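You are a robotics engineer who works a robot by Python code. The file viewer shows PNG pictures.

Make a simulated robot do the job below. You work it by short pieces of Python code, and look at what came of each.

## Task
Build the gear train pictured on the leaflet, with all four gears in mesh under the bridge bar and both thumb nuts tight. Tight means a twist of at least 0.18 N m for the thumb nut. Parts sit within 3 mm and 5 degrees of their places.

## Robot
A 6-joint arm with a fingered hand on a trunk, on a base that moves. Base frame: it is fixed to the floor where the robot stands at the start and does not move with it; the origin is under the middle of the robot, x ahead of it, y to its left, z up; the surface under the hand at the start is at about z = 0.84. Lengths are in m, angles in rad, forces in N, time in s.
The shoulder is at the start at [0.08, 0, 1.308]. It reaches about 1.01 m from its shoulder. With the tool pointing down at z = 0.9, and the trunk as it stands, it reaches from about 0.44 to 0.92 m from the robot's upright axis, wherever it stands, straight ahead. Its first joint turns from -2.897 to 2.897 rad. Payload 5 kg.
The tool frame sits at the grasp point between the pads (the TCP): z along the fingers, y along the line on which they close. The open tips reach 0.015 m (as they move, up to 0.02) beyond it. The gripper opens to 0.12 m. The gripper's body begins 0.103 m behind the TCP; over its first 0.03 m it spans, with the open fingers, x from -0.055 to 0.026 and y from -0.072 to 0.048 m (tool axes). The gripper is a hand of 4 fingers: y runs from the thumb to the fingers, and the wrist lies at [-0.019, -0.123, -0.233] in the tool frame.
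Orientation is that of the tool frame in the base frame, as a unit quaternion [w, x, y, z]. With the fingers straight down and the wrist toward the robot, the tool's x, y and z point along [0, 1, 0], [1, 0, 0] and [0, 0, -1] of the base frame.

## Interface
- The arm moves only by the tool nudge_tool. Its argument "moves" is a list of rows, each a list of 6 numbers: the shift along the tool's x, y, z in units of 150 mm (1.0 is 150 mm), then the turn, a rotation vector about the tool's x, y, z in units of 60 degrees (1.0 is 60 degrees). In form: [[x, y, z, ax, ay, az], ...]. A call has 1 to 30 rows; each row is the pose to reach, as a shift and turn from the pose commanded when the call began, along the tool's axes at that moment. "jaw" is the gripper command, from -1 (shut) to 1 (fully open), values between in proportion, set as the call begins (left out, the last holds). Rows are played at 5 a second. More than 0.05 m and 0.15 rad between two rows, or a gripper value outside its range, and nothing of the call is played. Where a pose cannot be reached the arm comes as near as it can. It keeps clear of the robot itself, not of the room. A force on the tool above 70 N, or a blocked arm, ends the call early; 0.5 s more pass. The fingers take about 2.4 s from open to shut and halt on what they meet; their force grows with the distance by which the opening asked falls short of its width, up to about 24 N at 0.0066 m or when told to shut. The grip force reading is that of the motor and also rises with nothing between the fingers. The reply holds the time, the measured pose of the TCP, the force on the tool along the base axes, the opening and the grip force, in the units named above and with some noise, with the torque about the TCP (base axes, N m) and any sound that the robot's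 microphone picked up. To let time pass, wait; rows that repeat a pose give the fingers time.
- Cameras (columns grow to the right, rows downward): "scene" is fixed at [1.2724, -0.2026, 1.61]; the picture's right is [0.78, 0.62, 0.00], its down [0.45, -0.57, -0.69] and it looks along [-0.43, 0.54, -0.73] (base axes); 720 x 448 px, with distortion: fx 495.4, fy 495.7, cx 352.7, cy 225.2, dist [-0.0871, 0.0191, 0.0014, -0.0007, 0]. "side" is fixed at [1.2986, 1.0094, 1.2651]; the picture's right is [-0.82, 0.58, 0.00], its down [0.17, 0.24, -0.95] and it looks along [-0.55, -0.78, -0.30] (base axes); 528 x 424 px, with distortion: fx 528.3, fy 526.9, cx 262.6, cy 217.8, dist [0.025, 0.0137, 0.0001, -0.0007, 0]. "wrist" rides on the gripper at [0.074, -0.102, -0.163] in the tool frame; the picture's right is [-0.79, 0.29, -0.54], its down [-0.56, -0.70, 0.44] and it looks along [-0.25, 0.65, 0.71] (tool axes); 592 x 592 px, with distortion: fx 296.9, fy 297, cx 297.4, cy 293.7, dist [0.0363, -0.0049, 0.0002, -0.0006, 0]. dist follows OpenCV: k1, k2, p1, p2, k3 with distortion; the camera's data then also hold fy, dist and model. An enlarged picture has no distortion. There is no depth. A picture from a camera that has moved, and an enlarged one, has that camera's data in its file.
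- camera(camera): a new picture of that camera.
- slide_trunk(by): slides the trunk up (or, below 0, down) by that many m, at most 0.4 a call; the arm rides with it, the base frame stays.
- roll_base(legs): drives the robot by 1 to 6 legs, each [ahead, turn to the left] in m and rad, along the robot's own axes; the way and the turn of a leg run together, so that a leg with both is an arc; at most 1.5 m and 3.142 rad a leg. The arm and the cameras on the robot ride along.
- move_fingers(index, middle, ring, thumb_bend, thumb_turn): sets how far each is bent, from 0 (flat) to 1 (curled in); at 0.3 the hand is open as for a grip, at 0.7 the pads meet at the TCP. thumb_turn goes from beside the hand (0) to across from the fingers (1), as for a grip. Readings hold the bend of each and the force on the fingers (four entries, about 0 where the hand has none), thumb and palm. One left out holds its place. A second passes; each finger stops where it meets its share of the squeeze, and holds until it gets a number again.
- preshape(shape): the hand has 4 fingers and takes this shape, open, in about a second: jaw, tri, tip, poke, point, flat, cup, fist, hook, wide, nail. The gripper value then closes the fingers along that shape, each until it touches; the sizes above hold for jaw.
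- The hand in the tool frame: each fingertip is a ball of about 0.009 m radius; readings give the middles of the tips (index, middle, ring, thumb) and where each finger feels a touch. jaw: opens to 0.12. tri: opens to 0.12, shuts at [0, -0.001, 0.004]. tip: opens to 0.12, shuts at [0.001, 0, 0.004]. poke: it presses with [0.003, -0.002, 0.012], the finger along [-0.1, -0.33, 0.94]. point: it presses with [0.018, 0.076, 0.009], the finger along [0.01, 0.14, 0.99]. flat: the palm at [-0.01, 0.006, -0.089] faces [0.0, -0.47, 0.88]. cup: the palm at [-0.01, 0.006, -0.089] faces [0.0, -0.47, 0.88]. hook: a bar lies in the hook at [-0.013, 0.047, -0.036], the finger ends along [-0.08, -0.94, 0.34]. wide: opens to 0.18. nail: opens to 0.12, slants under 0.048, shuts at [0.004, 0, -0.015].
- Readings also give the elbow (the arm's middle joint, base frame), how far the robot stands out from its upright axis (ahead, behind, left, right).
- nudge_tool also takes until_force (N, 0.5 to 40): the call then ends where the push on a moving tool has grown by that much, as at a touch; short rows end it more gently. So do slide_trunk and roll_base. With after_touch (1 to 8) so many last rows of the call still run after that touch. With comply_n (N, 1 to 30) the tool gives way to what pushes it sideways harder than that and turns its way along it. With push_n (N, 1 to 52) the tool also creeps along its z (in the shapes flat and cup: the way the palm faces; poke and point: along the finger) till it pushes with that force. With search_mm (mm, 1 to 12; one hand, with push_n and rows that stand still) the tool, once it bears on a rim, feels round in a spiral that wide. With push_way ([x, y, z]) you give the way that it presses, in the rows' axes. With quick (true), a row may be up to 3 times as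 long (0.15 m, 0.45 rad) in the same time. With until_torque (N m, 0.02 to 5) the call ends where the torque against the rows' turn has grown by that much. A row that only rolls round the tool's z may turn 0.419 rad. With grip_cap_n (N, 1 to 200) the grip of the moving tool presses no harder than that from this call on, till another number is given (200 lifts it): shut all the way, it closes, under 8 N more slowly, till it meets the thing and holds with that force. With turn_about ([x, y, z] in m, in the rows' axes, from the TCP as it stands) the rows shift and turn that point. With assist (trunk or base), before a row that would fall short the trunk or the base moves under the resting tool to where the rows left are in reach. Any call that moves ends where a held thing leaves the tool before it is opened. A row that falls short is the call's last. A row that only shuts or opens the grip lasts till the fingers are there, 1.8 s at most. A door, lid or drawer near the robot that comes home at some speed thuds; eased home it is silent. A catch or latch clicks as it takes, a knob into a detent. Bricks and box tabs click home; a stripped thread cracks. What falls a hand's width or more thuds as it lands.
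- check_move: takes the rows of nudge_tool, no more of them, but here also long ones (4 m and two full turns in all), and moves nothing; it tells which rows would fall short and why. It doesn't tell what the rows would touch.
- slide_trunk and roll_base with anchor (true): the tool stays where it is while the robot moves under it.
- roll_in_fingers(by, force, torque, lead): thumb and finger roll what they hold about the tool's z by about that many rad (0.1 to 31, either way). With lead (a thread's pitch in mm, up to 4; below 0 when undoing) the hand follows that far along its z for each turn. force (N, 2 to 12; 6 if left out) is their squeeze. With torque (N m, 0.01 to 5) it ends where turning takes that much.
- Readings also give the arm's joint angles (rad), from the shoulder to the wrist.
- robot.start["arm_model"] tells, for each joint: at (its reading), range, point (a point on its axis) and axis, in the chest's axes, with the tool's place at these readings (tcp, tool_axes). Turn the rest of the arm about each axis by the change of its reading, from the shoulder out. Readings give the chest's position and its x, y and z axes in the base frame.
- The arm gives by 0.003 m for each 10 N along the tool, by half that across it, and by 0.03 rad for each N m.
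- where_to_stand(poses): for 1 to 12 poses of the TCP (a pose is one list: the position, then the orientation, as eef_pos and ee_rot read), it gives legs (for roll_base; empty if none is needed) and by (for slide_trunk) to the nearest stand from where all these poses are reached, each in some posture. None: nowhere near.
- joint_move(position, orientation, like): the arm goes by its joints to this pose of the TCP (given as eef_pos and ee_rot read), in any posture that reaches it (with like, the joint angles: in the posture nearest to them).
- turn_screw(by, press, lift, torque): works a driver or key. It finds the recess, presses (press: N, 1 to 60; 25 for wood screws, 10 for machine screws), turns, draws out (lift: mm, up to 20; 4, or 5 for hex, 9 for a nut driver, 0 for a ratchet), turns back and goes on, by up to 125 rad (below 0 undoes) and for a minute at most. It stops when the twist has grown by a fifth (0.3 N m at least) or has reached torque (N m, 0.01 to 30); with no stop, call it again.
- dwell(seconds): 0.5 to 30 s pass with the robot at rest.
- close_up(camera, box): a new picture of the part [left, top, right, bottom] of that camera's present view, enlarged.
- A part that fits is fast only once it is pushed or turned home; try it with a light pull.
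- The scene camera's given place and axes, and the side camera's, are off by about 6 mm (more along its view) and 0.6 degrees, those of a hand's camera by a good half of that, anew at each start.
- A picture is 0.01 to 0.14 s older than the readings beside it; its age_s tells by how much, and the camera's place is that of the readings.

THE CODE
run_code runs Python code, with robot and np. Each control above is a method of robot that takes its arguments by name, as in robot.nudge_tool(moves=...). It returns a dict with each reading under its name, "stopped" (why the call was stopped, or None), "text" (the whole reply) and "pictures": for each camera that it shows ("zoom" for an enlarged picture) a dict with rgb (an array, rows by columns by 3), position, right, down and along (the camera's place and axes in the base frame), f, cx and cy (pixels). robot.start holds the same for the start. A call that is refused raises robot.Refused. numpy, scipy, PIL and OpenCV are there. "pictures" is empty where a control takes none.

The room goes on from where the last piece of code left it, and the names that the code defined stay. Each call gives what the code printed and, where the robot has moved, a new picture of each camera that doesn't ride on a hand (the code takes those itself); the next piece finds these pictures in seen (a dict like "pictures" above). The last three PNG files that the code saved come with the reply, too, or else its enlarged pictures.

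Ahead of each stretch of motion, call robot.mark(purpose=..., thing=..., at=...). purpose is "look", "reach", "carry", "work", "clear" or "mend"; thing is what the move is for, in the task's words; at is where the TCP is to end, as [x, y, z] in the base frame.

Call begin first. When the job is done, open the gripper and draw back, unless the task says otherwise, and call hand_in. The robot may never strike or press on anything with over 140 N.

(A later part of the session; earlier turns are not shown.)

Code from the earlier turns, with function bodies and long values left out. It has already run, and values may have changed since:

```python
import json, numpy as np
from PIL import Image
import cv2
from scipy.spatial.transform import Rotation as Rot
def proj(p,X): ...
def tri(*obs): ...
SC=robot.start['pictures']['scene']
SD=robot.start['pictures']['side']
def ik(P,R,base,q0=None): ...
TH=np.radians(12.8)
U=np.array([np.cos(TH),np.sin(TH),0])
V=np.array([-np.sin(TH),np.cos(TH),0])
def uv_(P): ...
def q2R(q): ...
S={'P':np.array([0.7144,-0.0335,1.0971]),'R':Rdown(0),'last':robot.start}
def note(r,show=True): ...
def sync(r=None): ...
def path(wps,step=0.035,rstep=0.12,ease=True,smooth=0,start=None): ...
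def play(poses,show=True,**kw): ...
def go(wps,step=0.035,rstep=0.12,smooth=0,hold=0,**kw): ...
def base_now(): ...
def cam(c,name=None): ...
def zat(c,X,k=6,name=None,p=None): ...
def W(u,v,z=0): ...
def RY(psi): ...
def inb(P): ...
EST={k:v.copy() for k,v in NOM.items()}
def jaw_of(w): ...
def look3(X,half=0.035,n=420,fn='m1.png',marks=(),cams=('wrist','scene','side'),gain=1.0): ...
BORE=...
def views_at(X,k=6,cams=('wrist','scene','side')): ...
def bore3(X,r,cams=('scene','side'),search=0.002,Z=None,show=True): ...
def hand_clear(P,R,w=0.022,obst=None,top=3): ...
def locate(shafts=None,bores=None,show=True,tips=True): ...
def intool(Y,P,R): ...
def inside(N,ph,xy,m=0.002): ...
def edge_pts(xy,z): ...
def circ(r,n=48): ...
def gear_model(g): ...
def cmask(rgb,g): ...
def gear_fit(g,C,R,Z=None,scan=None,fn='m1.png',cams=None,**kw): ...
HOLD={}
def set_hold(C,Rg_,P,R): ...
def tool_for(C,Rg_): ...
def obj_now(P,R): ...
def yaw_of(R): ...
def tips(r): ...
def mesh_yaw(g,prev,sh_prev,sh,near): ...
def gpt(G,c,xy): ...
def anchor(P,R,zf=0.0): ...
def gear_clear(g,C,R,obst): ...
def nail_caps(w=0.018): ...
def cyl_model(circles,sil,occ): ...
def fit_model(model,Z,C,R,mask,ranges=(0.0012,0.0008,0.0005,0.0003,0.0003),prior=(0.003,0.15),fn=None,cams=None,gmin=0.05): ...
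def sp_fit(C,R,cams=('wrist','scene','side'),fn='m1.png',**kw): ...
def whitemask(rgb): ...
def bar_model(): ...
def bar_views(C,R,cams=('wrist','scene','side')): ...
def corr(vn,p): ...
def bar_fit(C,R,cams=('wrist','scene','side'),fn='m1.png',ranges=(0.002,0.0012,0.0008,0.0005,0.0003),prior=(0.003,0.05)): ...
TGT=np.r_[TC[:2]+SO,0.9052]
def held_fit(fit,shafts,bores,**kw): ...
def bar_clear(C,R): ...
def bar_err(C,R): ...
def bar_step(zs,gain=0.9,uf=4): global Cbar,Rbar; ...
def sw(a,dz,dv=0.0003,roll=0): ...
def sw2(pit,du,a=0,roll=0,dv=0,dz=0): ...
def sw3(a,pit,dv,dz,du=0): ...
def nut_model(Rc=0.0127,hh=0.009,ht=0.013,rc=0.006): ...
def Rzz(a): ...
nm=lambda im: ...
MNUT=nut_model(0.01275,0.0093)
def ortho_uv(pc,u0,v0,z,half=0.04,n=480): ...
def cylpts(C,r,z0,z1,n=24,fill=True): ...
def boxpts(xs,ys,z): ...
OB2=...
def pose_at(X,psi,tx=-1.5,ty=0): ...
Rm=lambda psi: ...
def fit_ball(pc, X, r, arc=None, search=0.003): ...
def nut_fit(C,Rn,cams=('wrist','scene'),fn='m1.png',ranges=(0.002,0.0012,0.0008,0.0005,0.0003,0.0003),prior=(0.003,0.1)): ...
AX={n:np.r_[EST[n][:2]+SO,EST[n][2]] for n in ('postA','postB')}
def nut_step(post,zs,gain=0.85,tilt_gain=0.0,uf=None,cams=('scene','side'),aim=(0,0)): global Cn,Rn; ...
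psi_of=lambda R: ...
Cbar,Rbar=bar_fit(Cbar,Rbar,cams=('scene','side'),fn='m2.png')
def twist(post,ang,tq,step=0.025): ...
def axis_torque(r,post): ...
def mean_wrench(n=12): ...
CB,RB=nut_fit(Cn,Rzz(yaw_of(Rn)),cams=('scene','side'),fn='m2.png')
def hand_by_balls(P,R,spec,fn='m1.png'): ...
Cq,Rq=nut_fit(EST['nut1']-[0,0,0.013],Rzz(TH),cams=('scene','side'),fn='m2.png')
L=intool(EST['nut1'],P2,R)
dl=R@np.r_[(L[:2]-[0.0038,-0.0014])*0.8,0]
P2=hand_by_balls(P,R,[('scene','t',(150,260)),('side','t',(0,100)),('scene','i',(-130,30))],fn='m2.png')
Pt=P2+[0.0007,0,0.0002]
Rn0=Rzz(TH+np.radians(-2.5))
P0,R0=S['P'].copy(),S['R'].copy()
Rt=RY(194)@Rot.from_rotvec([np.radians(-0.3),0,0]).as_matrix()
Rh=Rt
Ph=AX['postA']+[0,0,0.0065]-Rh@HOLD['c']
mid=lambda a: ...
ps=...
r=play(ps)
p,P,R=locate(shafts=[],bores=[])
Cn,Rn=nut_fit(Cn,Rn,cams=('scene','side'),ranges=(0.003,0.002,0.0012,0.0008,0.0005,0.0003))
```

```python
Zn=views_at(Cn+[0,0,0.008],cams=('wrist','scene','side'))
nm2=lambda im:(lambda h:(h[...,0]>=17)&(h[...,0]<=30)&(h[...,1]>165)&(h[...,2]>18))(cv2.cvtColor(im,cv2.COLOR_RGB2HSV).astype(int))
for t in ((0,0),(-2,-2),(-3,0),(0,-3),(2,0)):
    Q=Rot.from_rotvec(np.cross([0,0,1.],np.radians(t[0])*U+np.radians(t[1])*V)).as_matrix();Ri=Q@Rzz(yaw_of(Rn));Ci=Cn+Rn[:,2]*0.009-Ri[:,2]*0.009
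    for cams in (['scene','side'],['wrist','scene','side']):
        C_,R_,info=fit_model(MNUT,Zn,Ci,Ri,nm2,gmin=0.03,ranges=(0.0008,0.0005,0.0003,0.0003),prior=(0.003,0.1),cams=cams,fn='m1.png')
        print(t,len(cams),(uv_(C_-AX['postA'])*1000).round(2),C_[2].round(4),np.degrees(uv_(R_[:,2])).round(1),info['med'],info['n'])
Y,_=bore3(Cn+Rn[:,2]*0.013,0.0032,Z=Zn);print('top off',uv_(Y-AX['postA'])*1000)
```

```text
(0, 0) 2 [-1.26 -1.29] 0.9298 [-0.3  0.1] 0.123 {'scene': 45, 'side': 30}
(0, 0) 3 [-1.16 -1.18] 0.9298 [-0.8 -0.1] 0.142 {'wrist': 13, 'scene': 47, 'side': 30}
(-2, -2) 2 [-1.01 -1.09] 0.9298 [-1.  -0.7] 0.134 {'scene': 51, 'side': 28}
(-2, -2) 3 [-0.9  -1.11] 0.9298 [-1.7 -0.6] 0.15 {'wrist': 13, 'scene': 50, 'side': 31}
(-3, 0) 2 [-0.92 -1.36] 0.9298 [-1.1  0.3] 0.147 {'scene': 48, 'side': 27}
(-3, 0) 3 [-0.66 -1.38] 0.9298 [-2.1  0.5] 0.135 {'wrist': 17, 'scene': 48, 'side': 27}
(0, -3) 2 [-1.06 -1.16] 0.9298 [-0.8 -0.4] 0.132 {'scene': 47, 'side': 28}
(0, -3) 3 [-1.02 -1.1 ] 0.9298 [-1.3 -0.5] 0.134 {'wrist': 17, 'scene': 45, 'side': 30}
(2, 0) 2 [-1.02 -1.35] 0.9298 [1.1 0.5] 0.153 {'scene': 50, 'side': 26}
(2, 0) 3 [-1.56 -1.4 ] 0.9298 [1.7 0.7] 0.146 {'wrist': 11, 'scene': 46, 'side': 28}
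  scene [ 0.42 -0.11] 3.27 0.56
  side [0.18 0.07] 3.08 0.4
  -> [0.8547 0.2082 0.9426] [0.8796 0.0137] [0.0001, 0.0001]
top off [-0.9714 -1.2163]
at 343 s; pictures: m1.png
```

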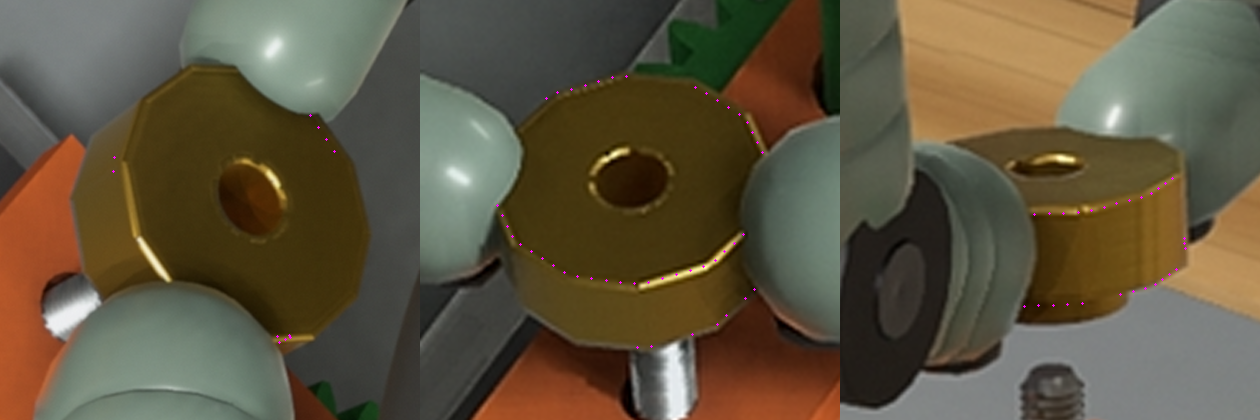

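```python
Ptrue=Cn-R@HOLD['c']
r=nut_step('postA',[0.9272,0.9254],gain=0.85,tilt_gain=0.8)
Y,_=bore3(Cn+Rn[:,2]*0.013,0.0032);print('top off',uv_(Y-AX['postA'])*1000)
G=look3(AX['postA']+[0,0,0.004],half=0.02,fn='m2.png',gain=1.2,marks=[AX['postA']],cams=('scene','side'))
```

```text
t 343.7 pos [0.852, 0.2099, 0.919] F [0.2, 0.1, -0.6] T [-0.01, 0.0, -0.01] w 0.0196 gf 7.8 stop None
    touch: [[0.0025, 0.0108, -0.0146], -, -, [0.0049, -0.0133, -0.0167]]
    joints allow a turn about the tool's z of: [1.047, -1.92]
   tips [0.0044, 0.0178, -0.0147] [0.0032, -0.0207, -0.0173] ff [6.4, 0.1, 0.0, 0.0, 6.5, 0.0]
nut bottom [0.8558 0.2095 0.9259] [0.881  0.0147] yaw 16.0 tilt uv deg [ 0.  -2.1] {'n': {'scene': 69, 'side': 40}, 'med': 0.124, 'sd': array([0.22, 0.16, 0.1 , 0.58, 0.9 , 2.17])}
off uv mm [ 0.418  -0.1756] above tip 2.7
  scene [-0.08 -0.48] 3.28 0.58
  side [-0.32 -0.21] 3.05 0.39
  -> [0.8556 0.2087 0.9387] [0.8806 0.014 ] [0.0001, 0.0001]
top off [ 0.0632 -0.9167]
at 344 s; pictures: scene, side, m1.png, m2.png
```

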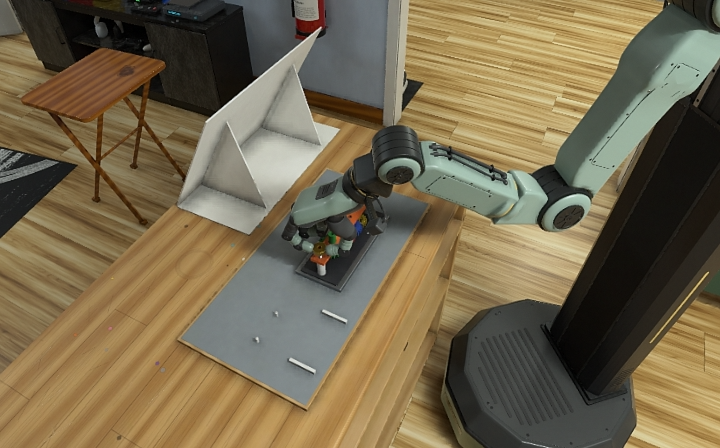

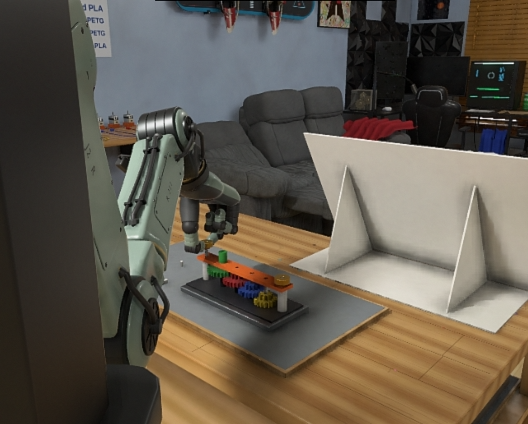

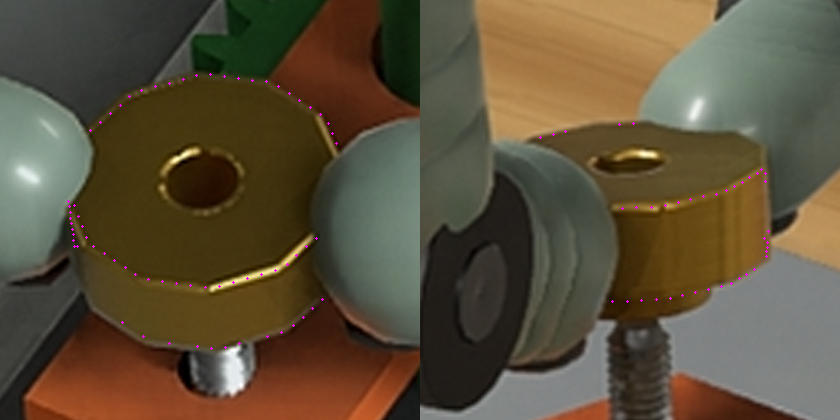

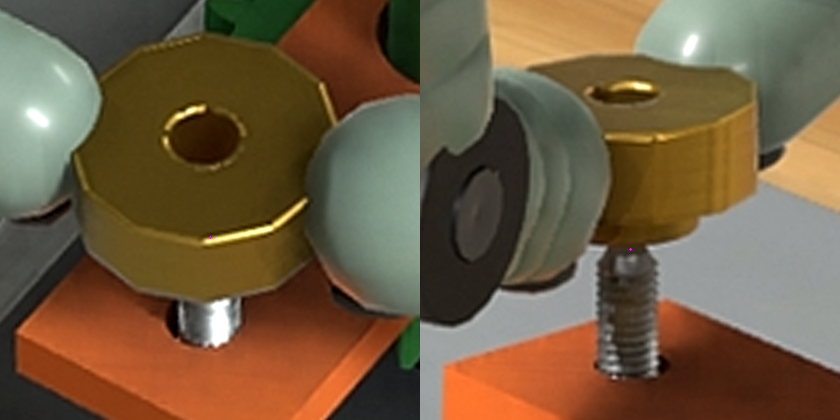

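```python
Ptrue=Cn-S['R']@HOLD['c']
midn=(Cn+Y)/2;aim=-(midn-Cn)[:2]
r=nut_step('postA',[0.9248,0.9236,0.9224,0.921,0.9195,0.918,0.9168,0.9158,0.915,0.9142,0.9134,0.9126,0.9118],gain=0.9,uf=2.5,aim=aim)
Y,_=bore3(Cn+Rn[:,2]*0.013,0.0032);print('top off',uv_(Y-AX['postA'])*1000)
G=look3(AX['postA']+[0,0,-0.002],half=0.03,fn='m2.png',gain=1.2,marks=[AX['postA']])
```

```text
t 346.4 pos [0.8527, 0.2124, 0.9087] F [1.7, -1.3, -2.2] T [0.01, 0.03, 0.02] w 0.0192 gf 7.7 stop stopped in row 11: the force on the tool changed by as much as was asked; the commanded pose now lies on the row's line, as far along as the tool got
    touch: [[0.0043, 0.0121, -0.0157], -, -, [0.0053, -0.0128, -0.0162]]
    joints allow a turn about the tool's z of: [1.222, -2.094]
    stopped in row 11: the force on the tool changed by as much as was asked; the commanded pose now lies on the row's line, as far along as the tool got
   tips [0.0044, 0.0178, -0.0147] [0.0043, -0.021, -0.0167] ff [6.7, 0.0, 0.0, 0.1, 6.9, 0.1]
nut bottom [0.8558 0.2097 0.9149] [0.881  0.0149] yaw 16.3 tilt uv deg [0.4 0.3] {'n': {'scene': 70, 'side': 39}, 'med': 0.158, 'sd': array([0.18, 0.19, 0.11, 0.69, 0.86, 2.29])}
off uv mm [ 0.4712 -0.0254] above tip -8.3
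  scene [-0.12 -0.58] 3.22 0.59
  side [-0.2  0. ] 3.2 0.42
  -> [0.8555 0.2094 0.9277] [0.8807 0.0146] [0.0001, 0.0001]
top off [ 0.1316 -0.275 ]
at 346 s; pictures: scene, side, m1.png, m2.png
```

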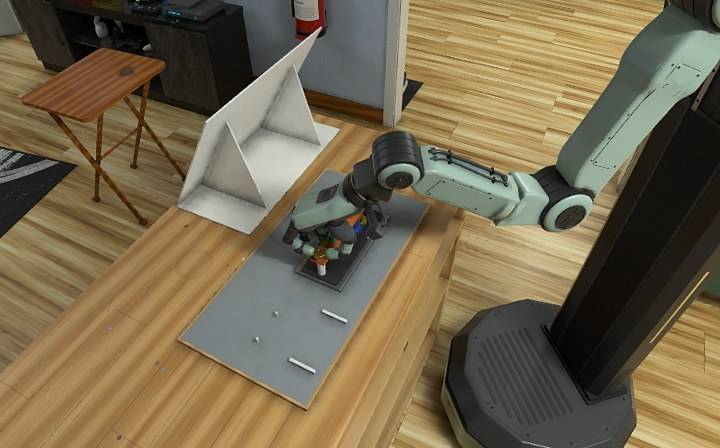

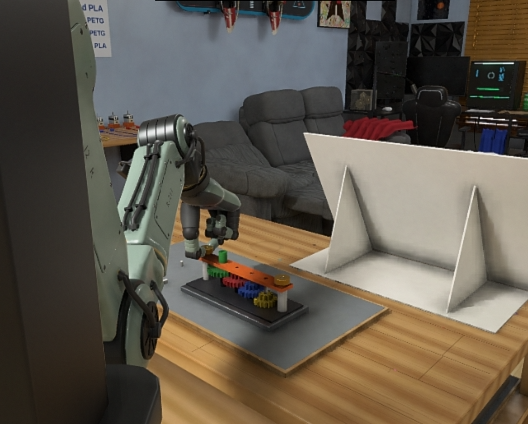

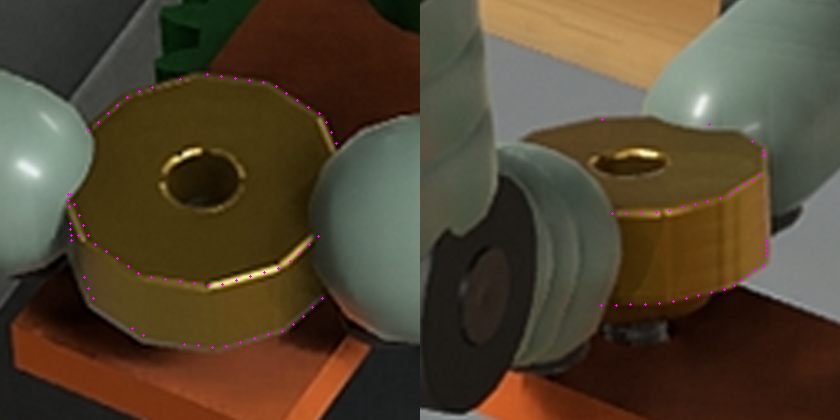

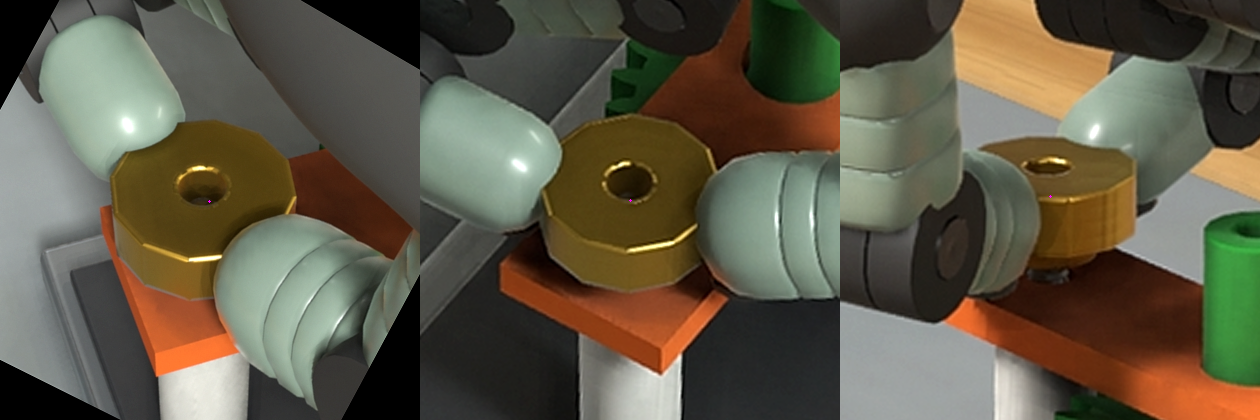

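```python
robot.mark(purpose='work',thing='thumb nut',at=[float(x) for x in S['P']-[0,0,0.002]])
r=robot.roll_in_fingers(by=12.6,lead=0.6,force=6,torque=0.1);note(r);tips(r);sync(r)
Cn,Rn=nut_fit(Cn-[0,0,0.002],Rzz(yaw_of(Rn)),cams=('scene','side'))
print('off uv mm',uv_(Cn-AX['postA'])*1000)
EST['ntop']=Cn+[0,0,0.0129];BORE['ntop']=0.0032
p,P,R=locate(shafts=[],bores=['ntop']);print('in tool',intool(Cn,P,R),psi_of(R))
G=look3(AX['postA']+[0,0,-0.005],half=0.03,fn='m2.png',gain=1.2,marks=[AX['postA']])
```

```text
t 388.2 pos [0.8533, 0.2128, 0.9084] F [0.1, -0.6, -0.4] T [0.02, 0.03, 0.02] w 0.0261 gf 0.1 stop None
    fingers rolled: 12.566
    strokes: 21
   tips [0.0106, 0.0209, -0.0152] [-0.0019, -0.0237, -0.0174] ff [0.0, 0.0, 0.1, 0.0, 0.2, 0.1]
nut bottom [0.8554 0.2095 0.9123] [0.8806 0.0148] yaw 17.9 tilt uv deg [-0.1  0.1] {'n': {'scene': 100, 'side': 34}, 'med': 0.136, 'sd': array([0.15, 0.17, 0.11, 0.61, 0.63, 1.69])}
off uv mm [ 0.061  -0.1278]
locate [('b:ntop', np.float64(0.0))] 
  true-read mm [-0.3  0.3  0.3] true-cmd mm [-1.6  0.1  1.1] rot [0.01 0.11 0.03] P [0.8517 0.2129 0.9095]
in tool [ 0.0047 -0.0018 -0.0028] 194.04364101114447
at 388 s; pictures: scene, side, m1.png, m2.png
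```

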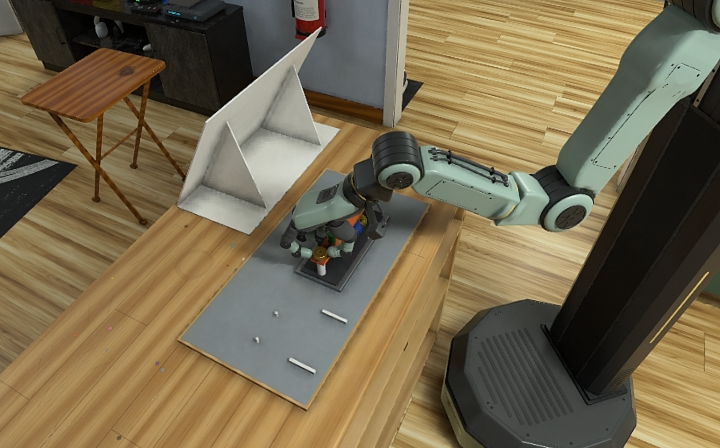

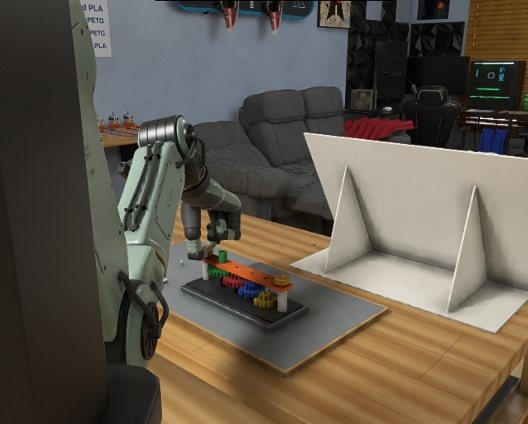

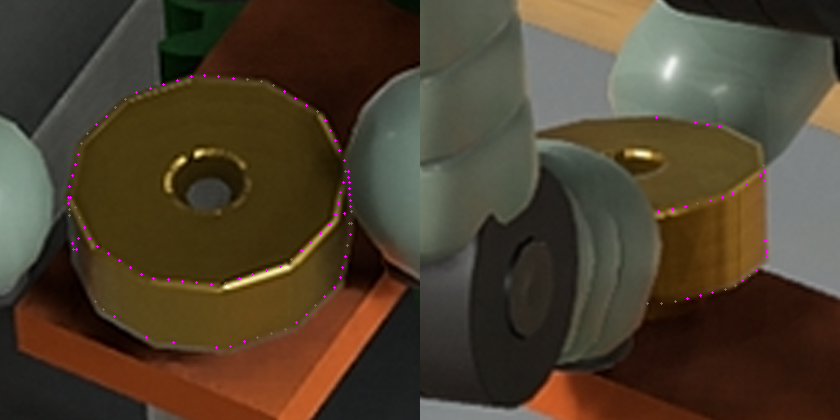

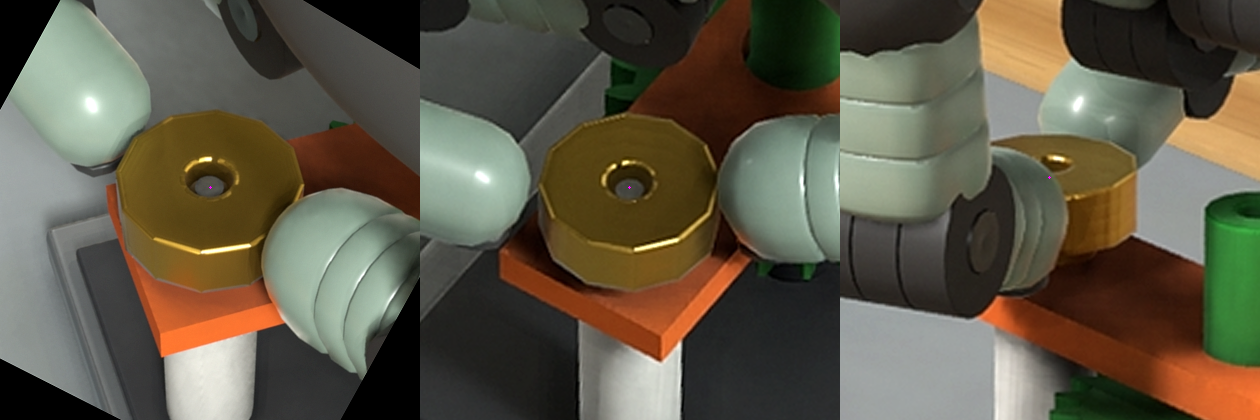

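```python
def ball_heights(P,R,r,spec=(('scene','t',(100,250)),('side','t',(-40,90)),('scene','i',(-100,80)),('side','i',(100,200)))):
    ft=np.array(r['fingertips']);Xs={'i':P+R@(ft[0]+[0.0007,-0.002,0]),'t':P+R@(ft[3]+[0.0007,-0.002,0])}
    Zf=views_at((Xs['i']+Xs['t'])/2,cams=('scene','side'));ims=[];ob={'i':[],'t':[]}
    for c,k,arc in spec:
        pc=corr(c,Zf[c]);Y,rr,im=fit_ball(pc,Xs[k],0.0087 if k=='i' else 0.01,arc);ims.append(im);ob[k].append((pc,proj(pc,Y)[0]))
    out={}
    for k in ob:
        Y,res=tri(*ob[k]);out[k]=Y;print(k,Y,'rel axis uv',(uv_(Y-AX['postA'])*1e3).round(1),'vs guess',((Y-Xs[k])*1e3).round(1),res)
    Image.fromarray(np.hstack(ims)).save('m1.png');return out
bh=ball_heights(P,R,r);print('tool tilt',np.degrees(uv_(-R[:,2])),'nut top',Cn[2]+0.013)
```

```text
i [0.8386 0.1934 0.924 ] rel axis uv [-19.9 -12.1] vs guess [-1.6 -0.9 -0.9] [0.0001, 0.0001]
t [0.8722 0.2245 0.925 ] rel axis uv [19.7 10.8] vs guess [-2.2 -1.  -1.6] [0.0002, 0.0002]
tool tilt [ 0.8363 -0.2681] nut top 0.9252723638147476
at 388 s; pictures: m1.png
```

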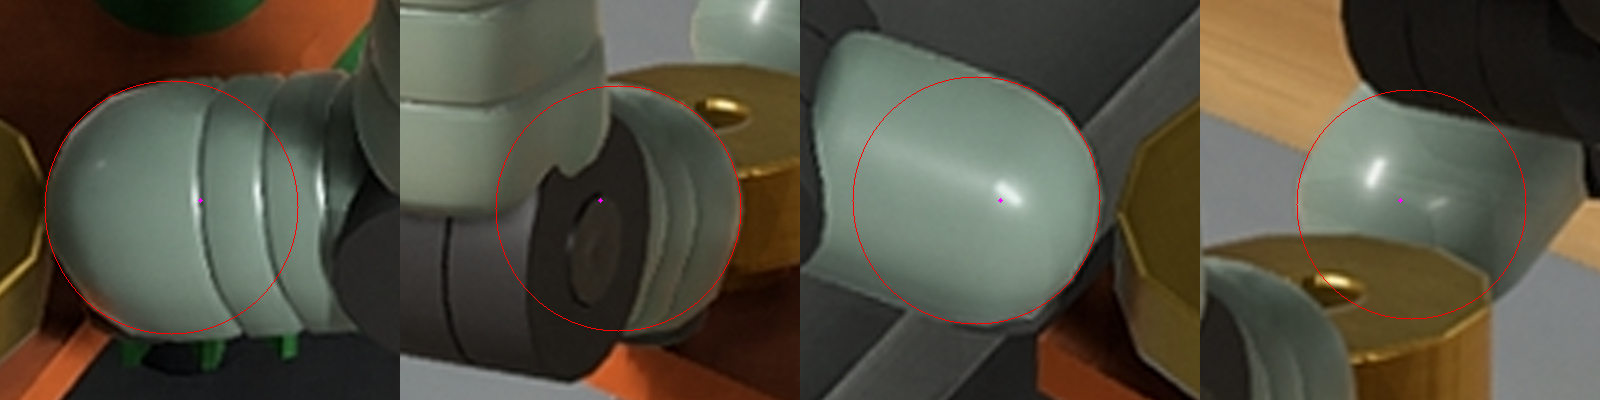

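```python
r=robot.roll_in_fingers(by=9.5,lead=1.2,force=7,torque=0.07);note(r);tips(r);sync(r)
Cn,Rn=nut_fit(Cn-[0,0,0.0015],Rzz(yaw_of(Rn)),cams=('scene','side'),fn='m3.png')
print('off uv mm',uv_(Cn-AX['postA'])*1000)
EST['ntop']=Cn+[0,0,0.0129]
p,P,R=locate(shafts=[],bores=['ntop']);print('in tool',intool(Cn,P,R),psi_of(R))
bh=ball_heights(P+[-0.001,0,-0.001],R,r)
G=look3(AX['postA']+[0,0,-0.005],half=0.03,fn='m2.png',gain=1.2,marks=[AX['postA']])
```

```text
t 409.1 pos [0.8518, 0.2122, 0.9066] F [-0.2, 0.4, 0.3] T [-0.03, 0.01, 0.02] w 0.0264 gf 0.1 stop the twist at the wrist rose to the torque asked for
    mean force: [-0.19, 0.38, 0.36]
    fingers rolled: 6.039
    strokes: 9
    stopped: the twist at the wrist rose to the torque asked for
   tips [0.0043, 0.0232, -0.0132] [0.0036, -0.0231, -0.0158] ff [0.1, 0.0, 0.0, 0.0, 0.1, 0.0]
nut bottom [0.8552 0.2095 0.9109] [0.8804 0.0148] yaw 21.9 tilt uv deg [0.2 0.3] {'n': {'scene': 90, 'side': 38}, 'med': 0.136, 'sd': array([0.18, 0.19, 0.1 , 0.66, 0.73, 1.93])}
off uv mm [-0.1488 -0.0881]
locate [('b:ntop', np.float64(0.0))] 
  true-read mm [-0.1  0.8  0.1] true-cmd mm [-0.8  1.   1.5] rot [0.01 0.13 0.03] P [0.851  0.2132 0.9081]
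in tool [ 0.0052 -0.0021 -0.0029] 194.04379798630356
i [0.8343 0.1987 0.9225] rel axis uv [-22.9  -6. ] vs guess [ 0.8 -0.4  2. ] [0.0, 0.0]
t [0.8754 0.2203 0.9237] rel axis uv [21.9  6. ] vs guess [ 0.8 -0.3  1.2] [0.0004, 0.0004]
at 409 s; pictures: scene, side, m3.png, m1.png, m2.png
```

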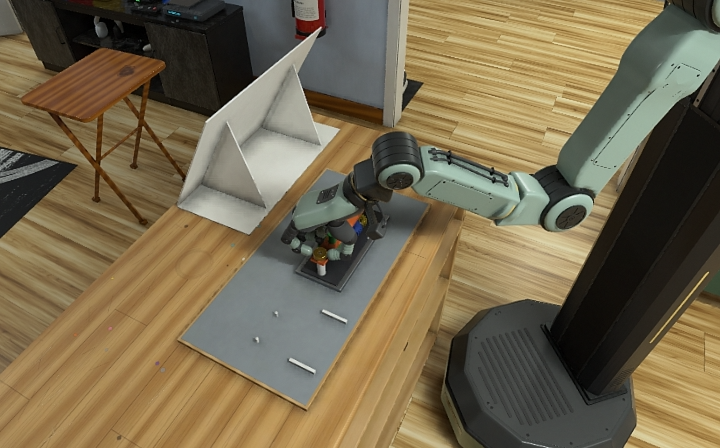

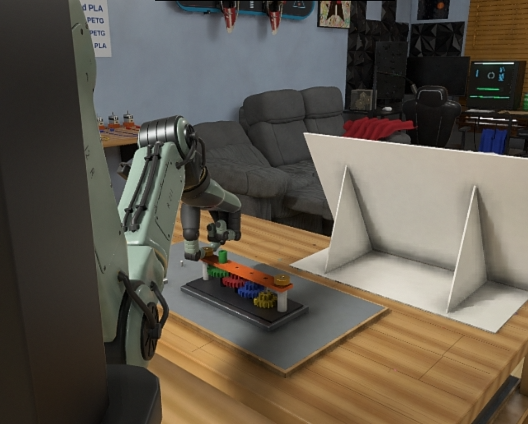

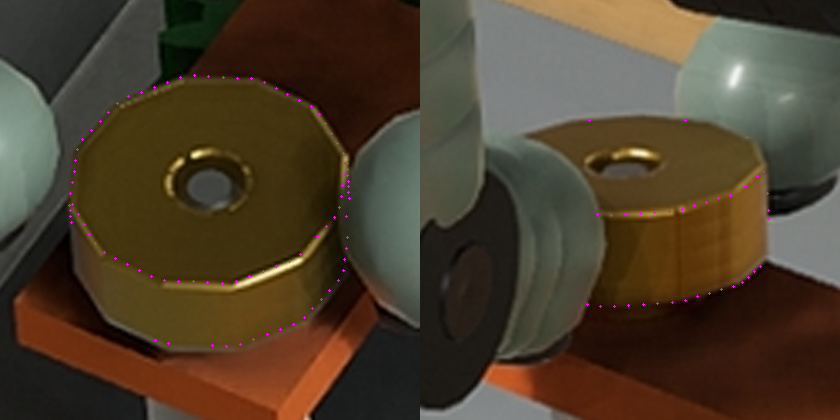

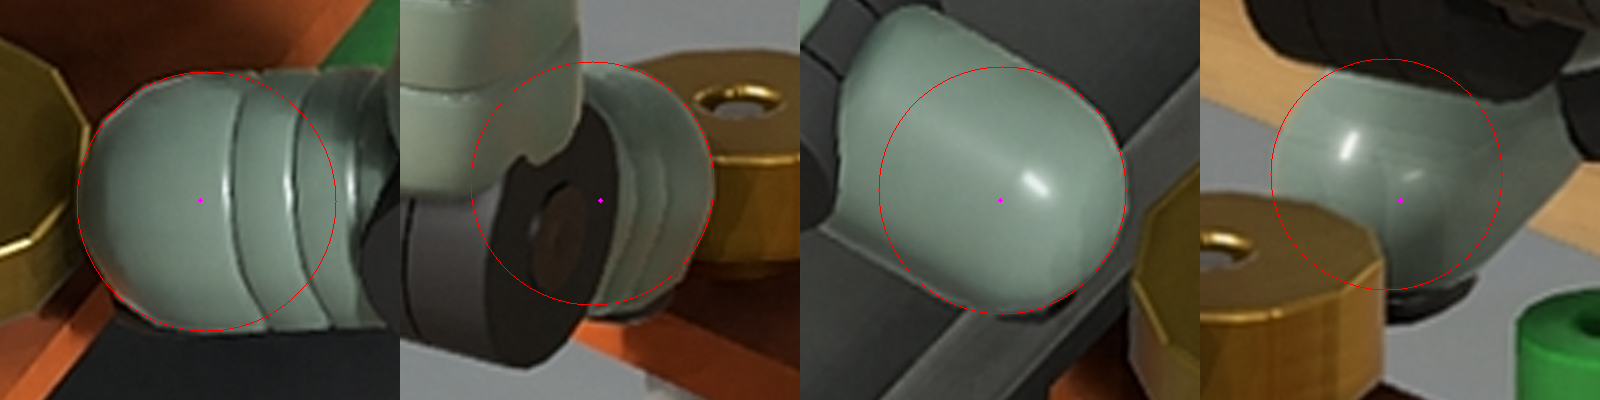

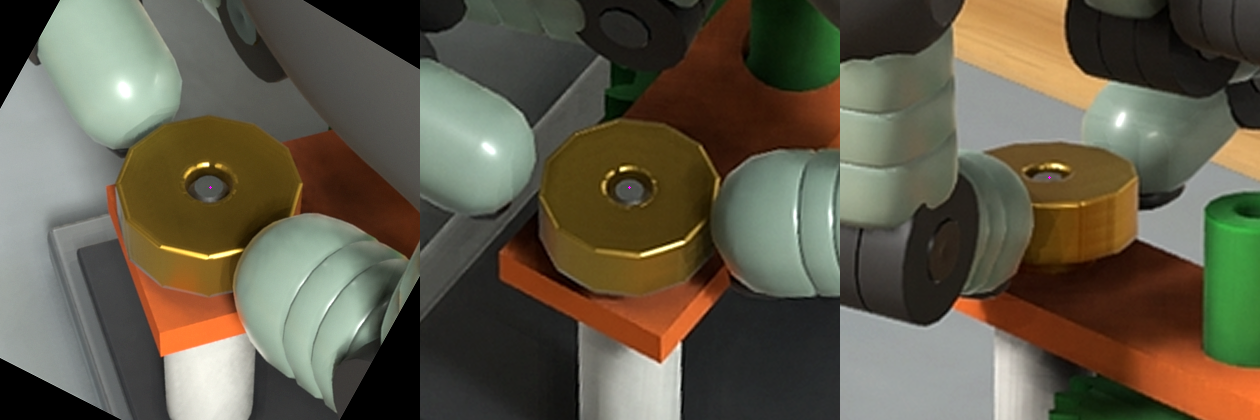

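```python
P0,R0=S['P'].copy(),S['R'].copy()
r=play([(P0,R0)]*2,jaw=-1,grip_cap_n=200);tips(r)
Ptrue=P+[-0.0002,-0.0003,-0.0003]
t=r['touch'];print(t)
ok=t[0] is not None and t[3] is not None and t[0][2]<-0.009 and t[3][2]<-0.011
print(ok,[hand_clear(Rzz(-a)@(Ptrue-AX['postA'])+AX['postA'],Rzz(-a)@R,0.035,{'hub':OB2['hub']},top=1) for a in (0,0.3,0.6,0.75)])
if ok:
    r=twist('postA',0.74,0.24)
    print('psi',psi_of(q2R(r['ee_rot'])))
G=look3(AX['postA']+[0,0,-0.005],half=0.03,fn='m2.png',gain=1.3,marks=[AX['postA']])
```

```text
t 410.6 pos [0.8524, 0.2123, 0.9058] F [-1.0, 1.8, 0.0] T [-0.02, 0.01, -0.05] w 0.0176 gf 24.4 stop None
    mean force: [-0.09, 0.33, 0.07]
    touch: [[0.0048, 0.0111, -0.0147], -, -, [0.0036, -0.0125, -0.0171]]
    joints allow a turn about the tool's z of: [1.222, -2.094]
   tips [0.0054, 0.0178, -0.0155] [0.0035, -0.0203, -0.0169] ff [20.7, 0.1, 0.1, 0.0, 20.5, 0.1]
[[0.0048, 0.0111, -0.0147], None, None, [0.0036, -0.0125, -0.0171]]
True [[(np.float64(11.9), 'hub', 'rg2')], [(np.float64(9.7), 'hub', 'rg2')], [(np.float64(7.3), 'hub', 'rg2')], [(np.float64(6.3), 'hub', 'rg2')]]
t 419.3 pos [0.8563, 0.2139, 0.9073] F [0.6, -0.1, 1.6] T [-0.03, 0.02, 0.21] w 0.0174 gf 24.2 stop None
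    touch: [[0.0047, 0.0106, -0.0152], -, -, [0.0054, -0.0126, -0.0164]]
    joints allow a turn about the tool's z of: [0.349, -2.793]
   tips [0.006, 0.0172, -0.0146] [0.0039, -0.0201, -0.0165] ff [23.1, 0.0, 0.0, 0.0, 23.4, 0.0]
psi 151.51440466487577
at 419 s; pictures: scene, side, m2.png
```

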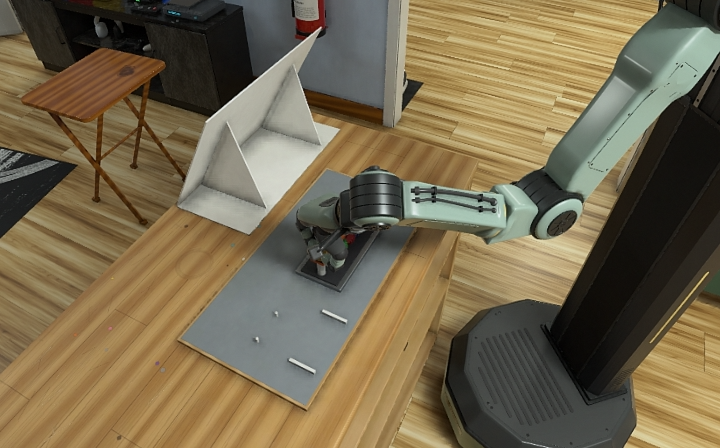

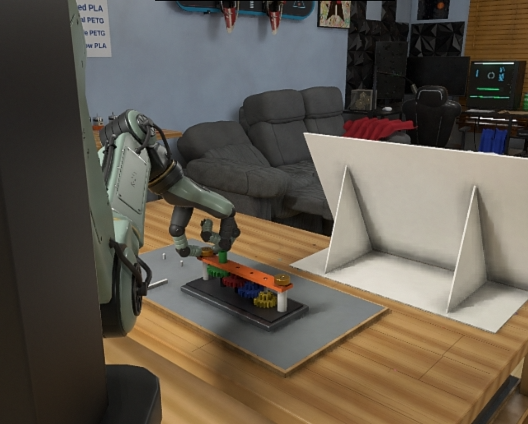

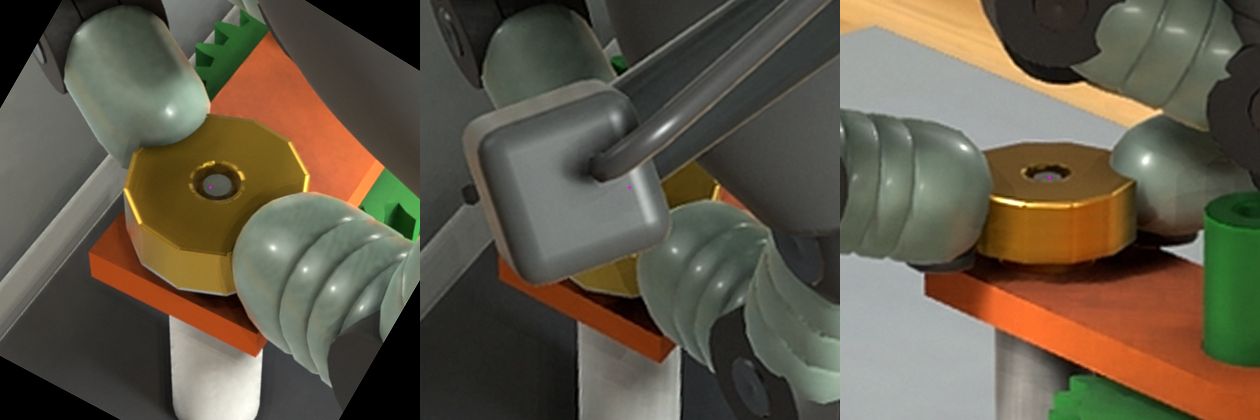

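```python
p,P,R=locate(shafts=[],bores=['ntop'])
Ptrue=np.r_[AX['postA'][:2],0.9109]-R@np.array([0.005,-0.0022,-0.0032]);print(Ptrue,P,S['P'])
r=twist('postA',0.22,0.08,step=0.02)
print('psi',psi_of(q2R(r['ee_rot'])),axis_torque(r,'postA'))
G=look3(AX['postA']+[0,0,-0.002]+V*0.015,half=0.045,fn='m2.png',gain=1.3,marks=[AX['postA']],cams=('wrist','side'))
```

```text
locate [('b:ntop', np.float64(0.0))] 
  true-read mm [-0.2 -0.4 -0.1] true-cmd mm [-0.6  1.5  0.5] rot [0.02 0.31 0.61] P [0.8547 0.216  0.907 ]
[0.8545 0.2151 0.9078] [0.8547 0.216  0.907 ] [0.8552 0.2145 0.9065]
t 421.8 pos [0.8577, 0.213, 0.9073] F [-0.3, 1.3, -0.5] T [-0.06, 0.02, 0.26] w 0.0174 gf 24.2 stop None
    touch: [[0.0044, 0.011, -0.0147], -, -, [0.0059, -0.013, -0.0179]]
    joints allow a turn about the tool's z of: [0.175, -2.967]
   tips [0.006, 0.0172, -0.0146] [0.0053, -0.0202, -0.0168] ff [22.9, 0.0, 0.1, 0.0, 22.5, 0.1]
psi 139.36551920198715 0.2605587508738614
at 422 s; pictures: scene, side, m2.png
```

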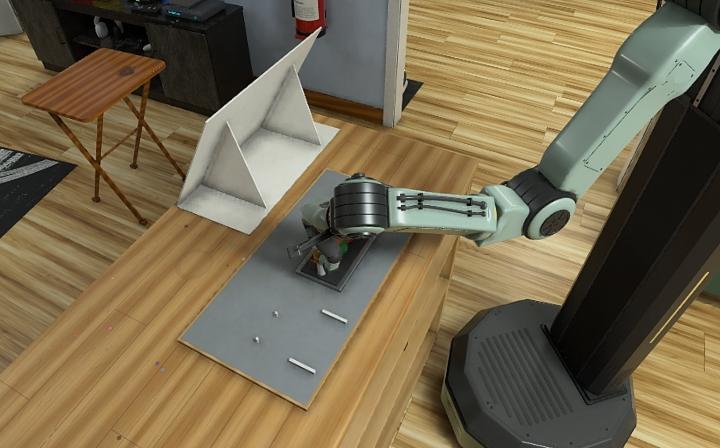

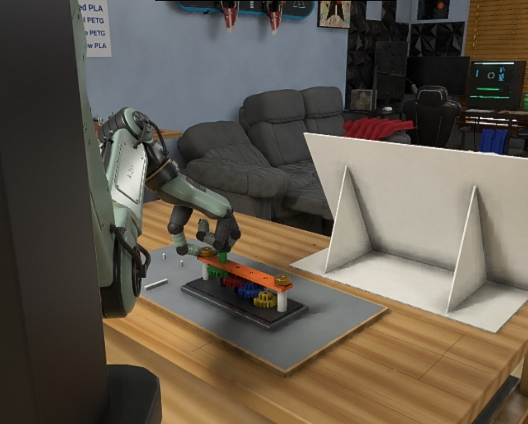

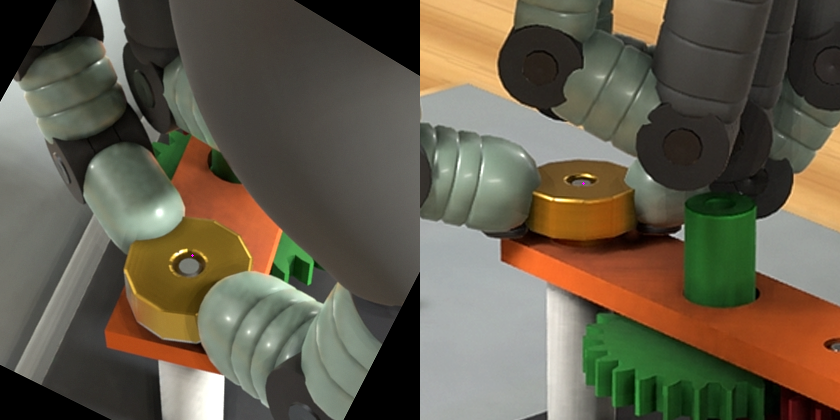

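```python
Rn_=q2R(r['ee_rot']);Ptrue=np.r_[AX['postA'][:2],0.9109]-Rn_@np.array([0.005,-0.0022,-0.0032])
OB2['nutA']=cylpts(AX['postA'],0.0128,0.9145,0.924)
for dz in (0,0.002,0.006): print(dz,hand_clear(Ptrue+[0,0,dz],Rn_,0.03,{'hub':OB2['hub']},top=2))
q=r['joint angles'];B=base_now()
for u,v,z,psi in ((1.02,-0.02,1.0,185),(1.05,-0.05,1.0,185),(1.05,-0.08,1.02,195),(1.08,-0.08,1.0,200),(1.0,-0.1,1.02,190)):
    Pe=W(u,v,z);Re=RY(psi);qq,e=ik(Pe,Re,B,q);wr=Pe+Re@[-0.019,-0.123,-0.233]
    print((u,v,z,psi),qq.round(2),round(e,4),'scene px tcp',proj(SC,Pe)[0].round(),'wrist',proj(SC,wr)[0].round(),'side',proj(SD,Pe)[0].round())
```

```text
0 [(np.float64(3.7), 'hub', 'mid3'), (np.float64(4.4), 'hub', 'mid2')]
0.002 [(np.float64(5.3), 'hub', 'mid3'), (np.float64(6.0), 'hub', 'mid2')]
0.006 [(np.float64(8.9), 'hub', 'mid3'), (np.float64(9.3), 'hub', 'mid2')]
(1.02, -0.02, 1.0, 185) [-0.3   0.25  0.    2.18 -0.54 -1.95  0.6 ] 0.0 scene px tcp [379. 266.] wrist [488. 162.] side [129. 221.]
(1.05, -0.05, 1.0, 185) [-0.4   0.27  0.    2.15 -0.6  -1.97  0.67] 0.0 scene px tcp [389. 287.] wrist [507. 184.] side [103. 222.]
(1.05, -0.08, 1.02, 195) [-0.39  0.33  0.    2.13 -0.51 -1.95  0.54] 0.0 scene px tcp [382. 294.] wrist [503. 174.] side [ 92. 207.]
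(1.08, -0.08, 1.0, 200) [-0.44  0.25  0.    2.17 -0.48 -1.91  0.53] 0.0 scene px tcp [400. 309.] wrist [522. 188.] side [ 76. 222.]
(1.0, -0.1, 1.02, 190) [-0.33  0.42  0.    1.98 -0.51 -1.9   0.59] 0.0 scene px tcp [345. 292.] wrist [455. 177.] side [111. 199.]
at 422 s; pictures: none, as the robot has not moved
```

```python
P0,R0=S['P'].copy(),S['R'].copy()
Pe,Re=W(1.02,-0.02,1.0),RY(185)
robot.mark(purpose='clear',thing='thumb nut',at=[float(x) for x in Pe])
r=play([(P0+[0,0,0.0008],R0),(P0+[0,0,0.004],R0),(P0+[0,0,0.013],R0),(P0+[0,0,0.028],Rzz(0.04)@R0),(P0+[0,0,0.045],Rzz(0.12)@R0)],jaw=jaw_of(0.032));tips(r)
r=go([(P0+U*0.04+[0,0,0.08],Rzz(0.4)@R0),(Pe,Re)],step=0.025,rstep=0.1,smooth=0.8,jaw=1);tips(r)
Cbar,Rbar=bar_fit(Cbar,Rbar,cams=('scene','side'),fn=None);bar_err(Cbar,Rbar)
CA,RA=nut_fit(Cn,Rzz(yaw_of(Rn)),cams=('scene','side'),fn=None);print(uv_(CA-AX['postA'])*1e3)
CB,RB=nut_fit(CB,Rzz(yaw_of(RB)),cams=('scene','side'),fn=None);print(uv_(CB-AX['postB'])*1e3)
Xc=np.r_[TGT[:2],0.89]
za=zat('side',Xc,k=3.6);zb=zat('scene',Xc,k=3.6)
Image.fromarray(cv2.resize(za['rgb'],None,fx=2,fy=2,interpolation=cv2.INTER_CUBIC)).save('m1.png')
Image.fromarray(cv2.resize(zb['rgb'],None,fx=1.6,fy=1.6,interpolation=cv2.INTER_CUBIC)).save('m2.png')
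Image.fromarray(cam('wrist')['rgb']).save('m3.png')
```

```text
t 424.1 pos [0.8567, 0.2137, 0.9536] F [0.0, -0.2, 0.2] T [0.05, 0.01, 0.01] w 0.0333 gf 0.0 stop None
    joints allow a turn about the tool's z of: [0.175, -2.618]
   tips [0.0031, 0.0262, -0.015] [0.0033, -0.0258, -0.016] ff [0.0, 0.1, 0.0, 0.0, 0.1, 0.0]
t 426.4 pos [1.0001, 0.2074, 1.0016] F [-0.3, -0.6, 0.7] T [-0.02, 0.01, -0.01] w 0.1079 gf 0.0 stop None
    joints allow a turn about the tool's z of: [0.175, -1.745]
   tips [0.0001, 0.0674, 0.0039] [0.0002, -0.0697, 0.0028] ff [0.0, 0.1, 0.0, 0.0, 0.0, 0.0]
bar bottom [0.8375 0.3001 0.9046] [0.8832 0.1071] heading -92.02 pitch (big end up) 0.03 roll -0.02 {'n': {'scene_0': 228, 'scene_1': 254, 'side_0': 324, 'side_1': 312}, 'med': 0.001, 'sd': array([0.03, 0.04, 0.03, 0.04, 0.11, 0.04])}
   postB hole off uv mm [ 0.3  -0.66] z 0.9046
   s1 hole off uv mm [-0.21 -0.41] z 0.9047
   postA hole off uv mm [-0.66 -0.43] z 0.9047
nut bottom [0.8553 0.2088 0.9107] [0.8803 0.0141] yaw 29.8 tilt uv deg [1.3 0.3] {'n': {'scene': 91, 'side': 61}, 'med': 0.149, 'sd': array([0.15, 0.2 , 0.11, 0.72, 0.55, 1.59])}
[-0.2116 -0.7657]
nut bottom [0.8198 0.3908 0.9104] [0.886  0.1995] yaw -51.5 tilt uv deg [ 1.3 -0.1] {'n': {'scene': 51, 'side': 94}, 'med': 0.086, 'sd': array([0.12, 0.14, 0.08, 0.48, 0.49, 1.56])}
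[-0.0748 -0.9446]
at 434 s; pictures: scene, side, m1.png, m2.png, m3.png
```

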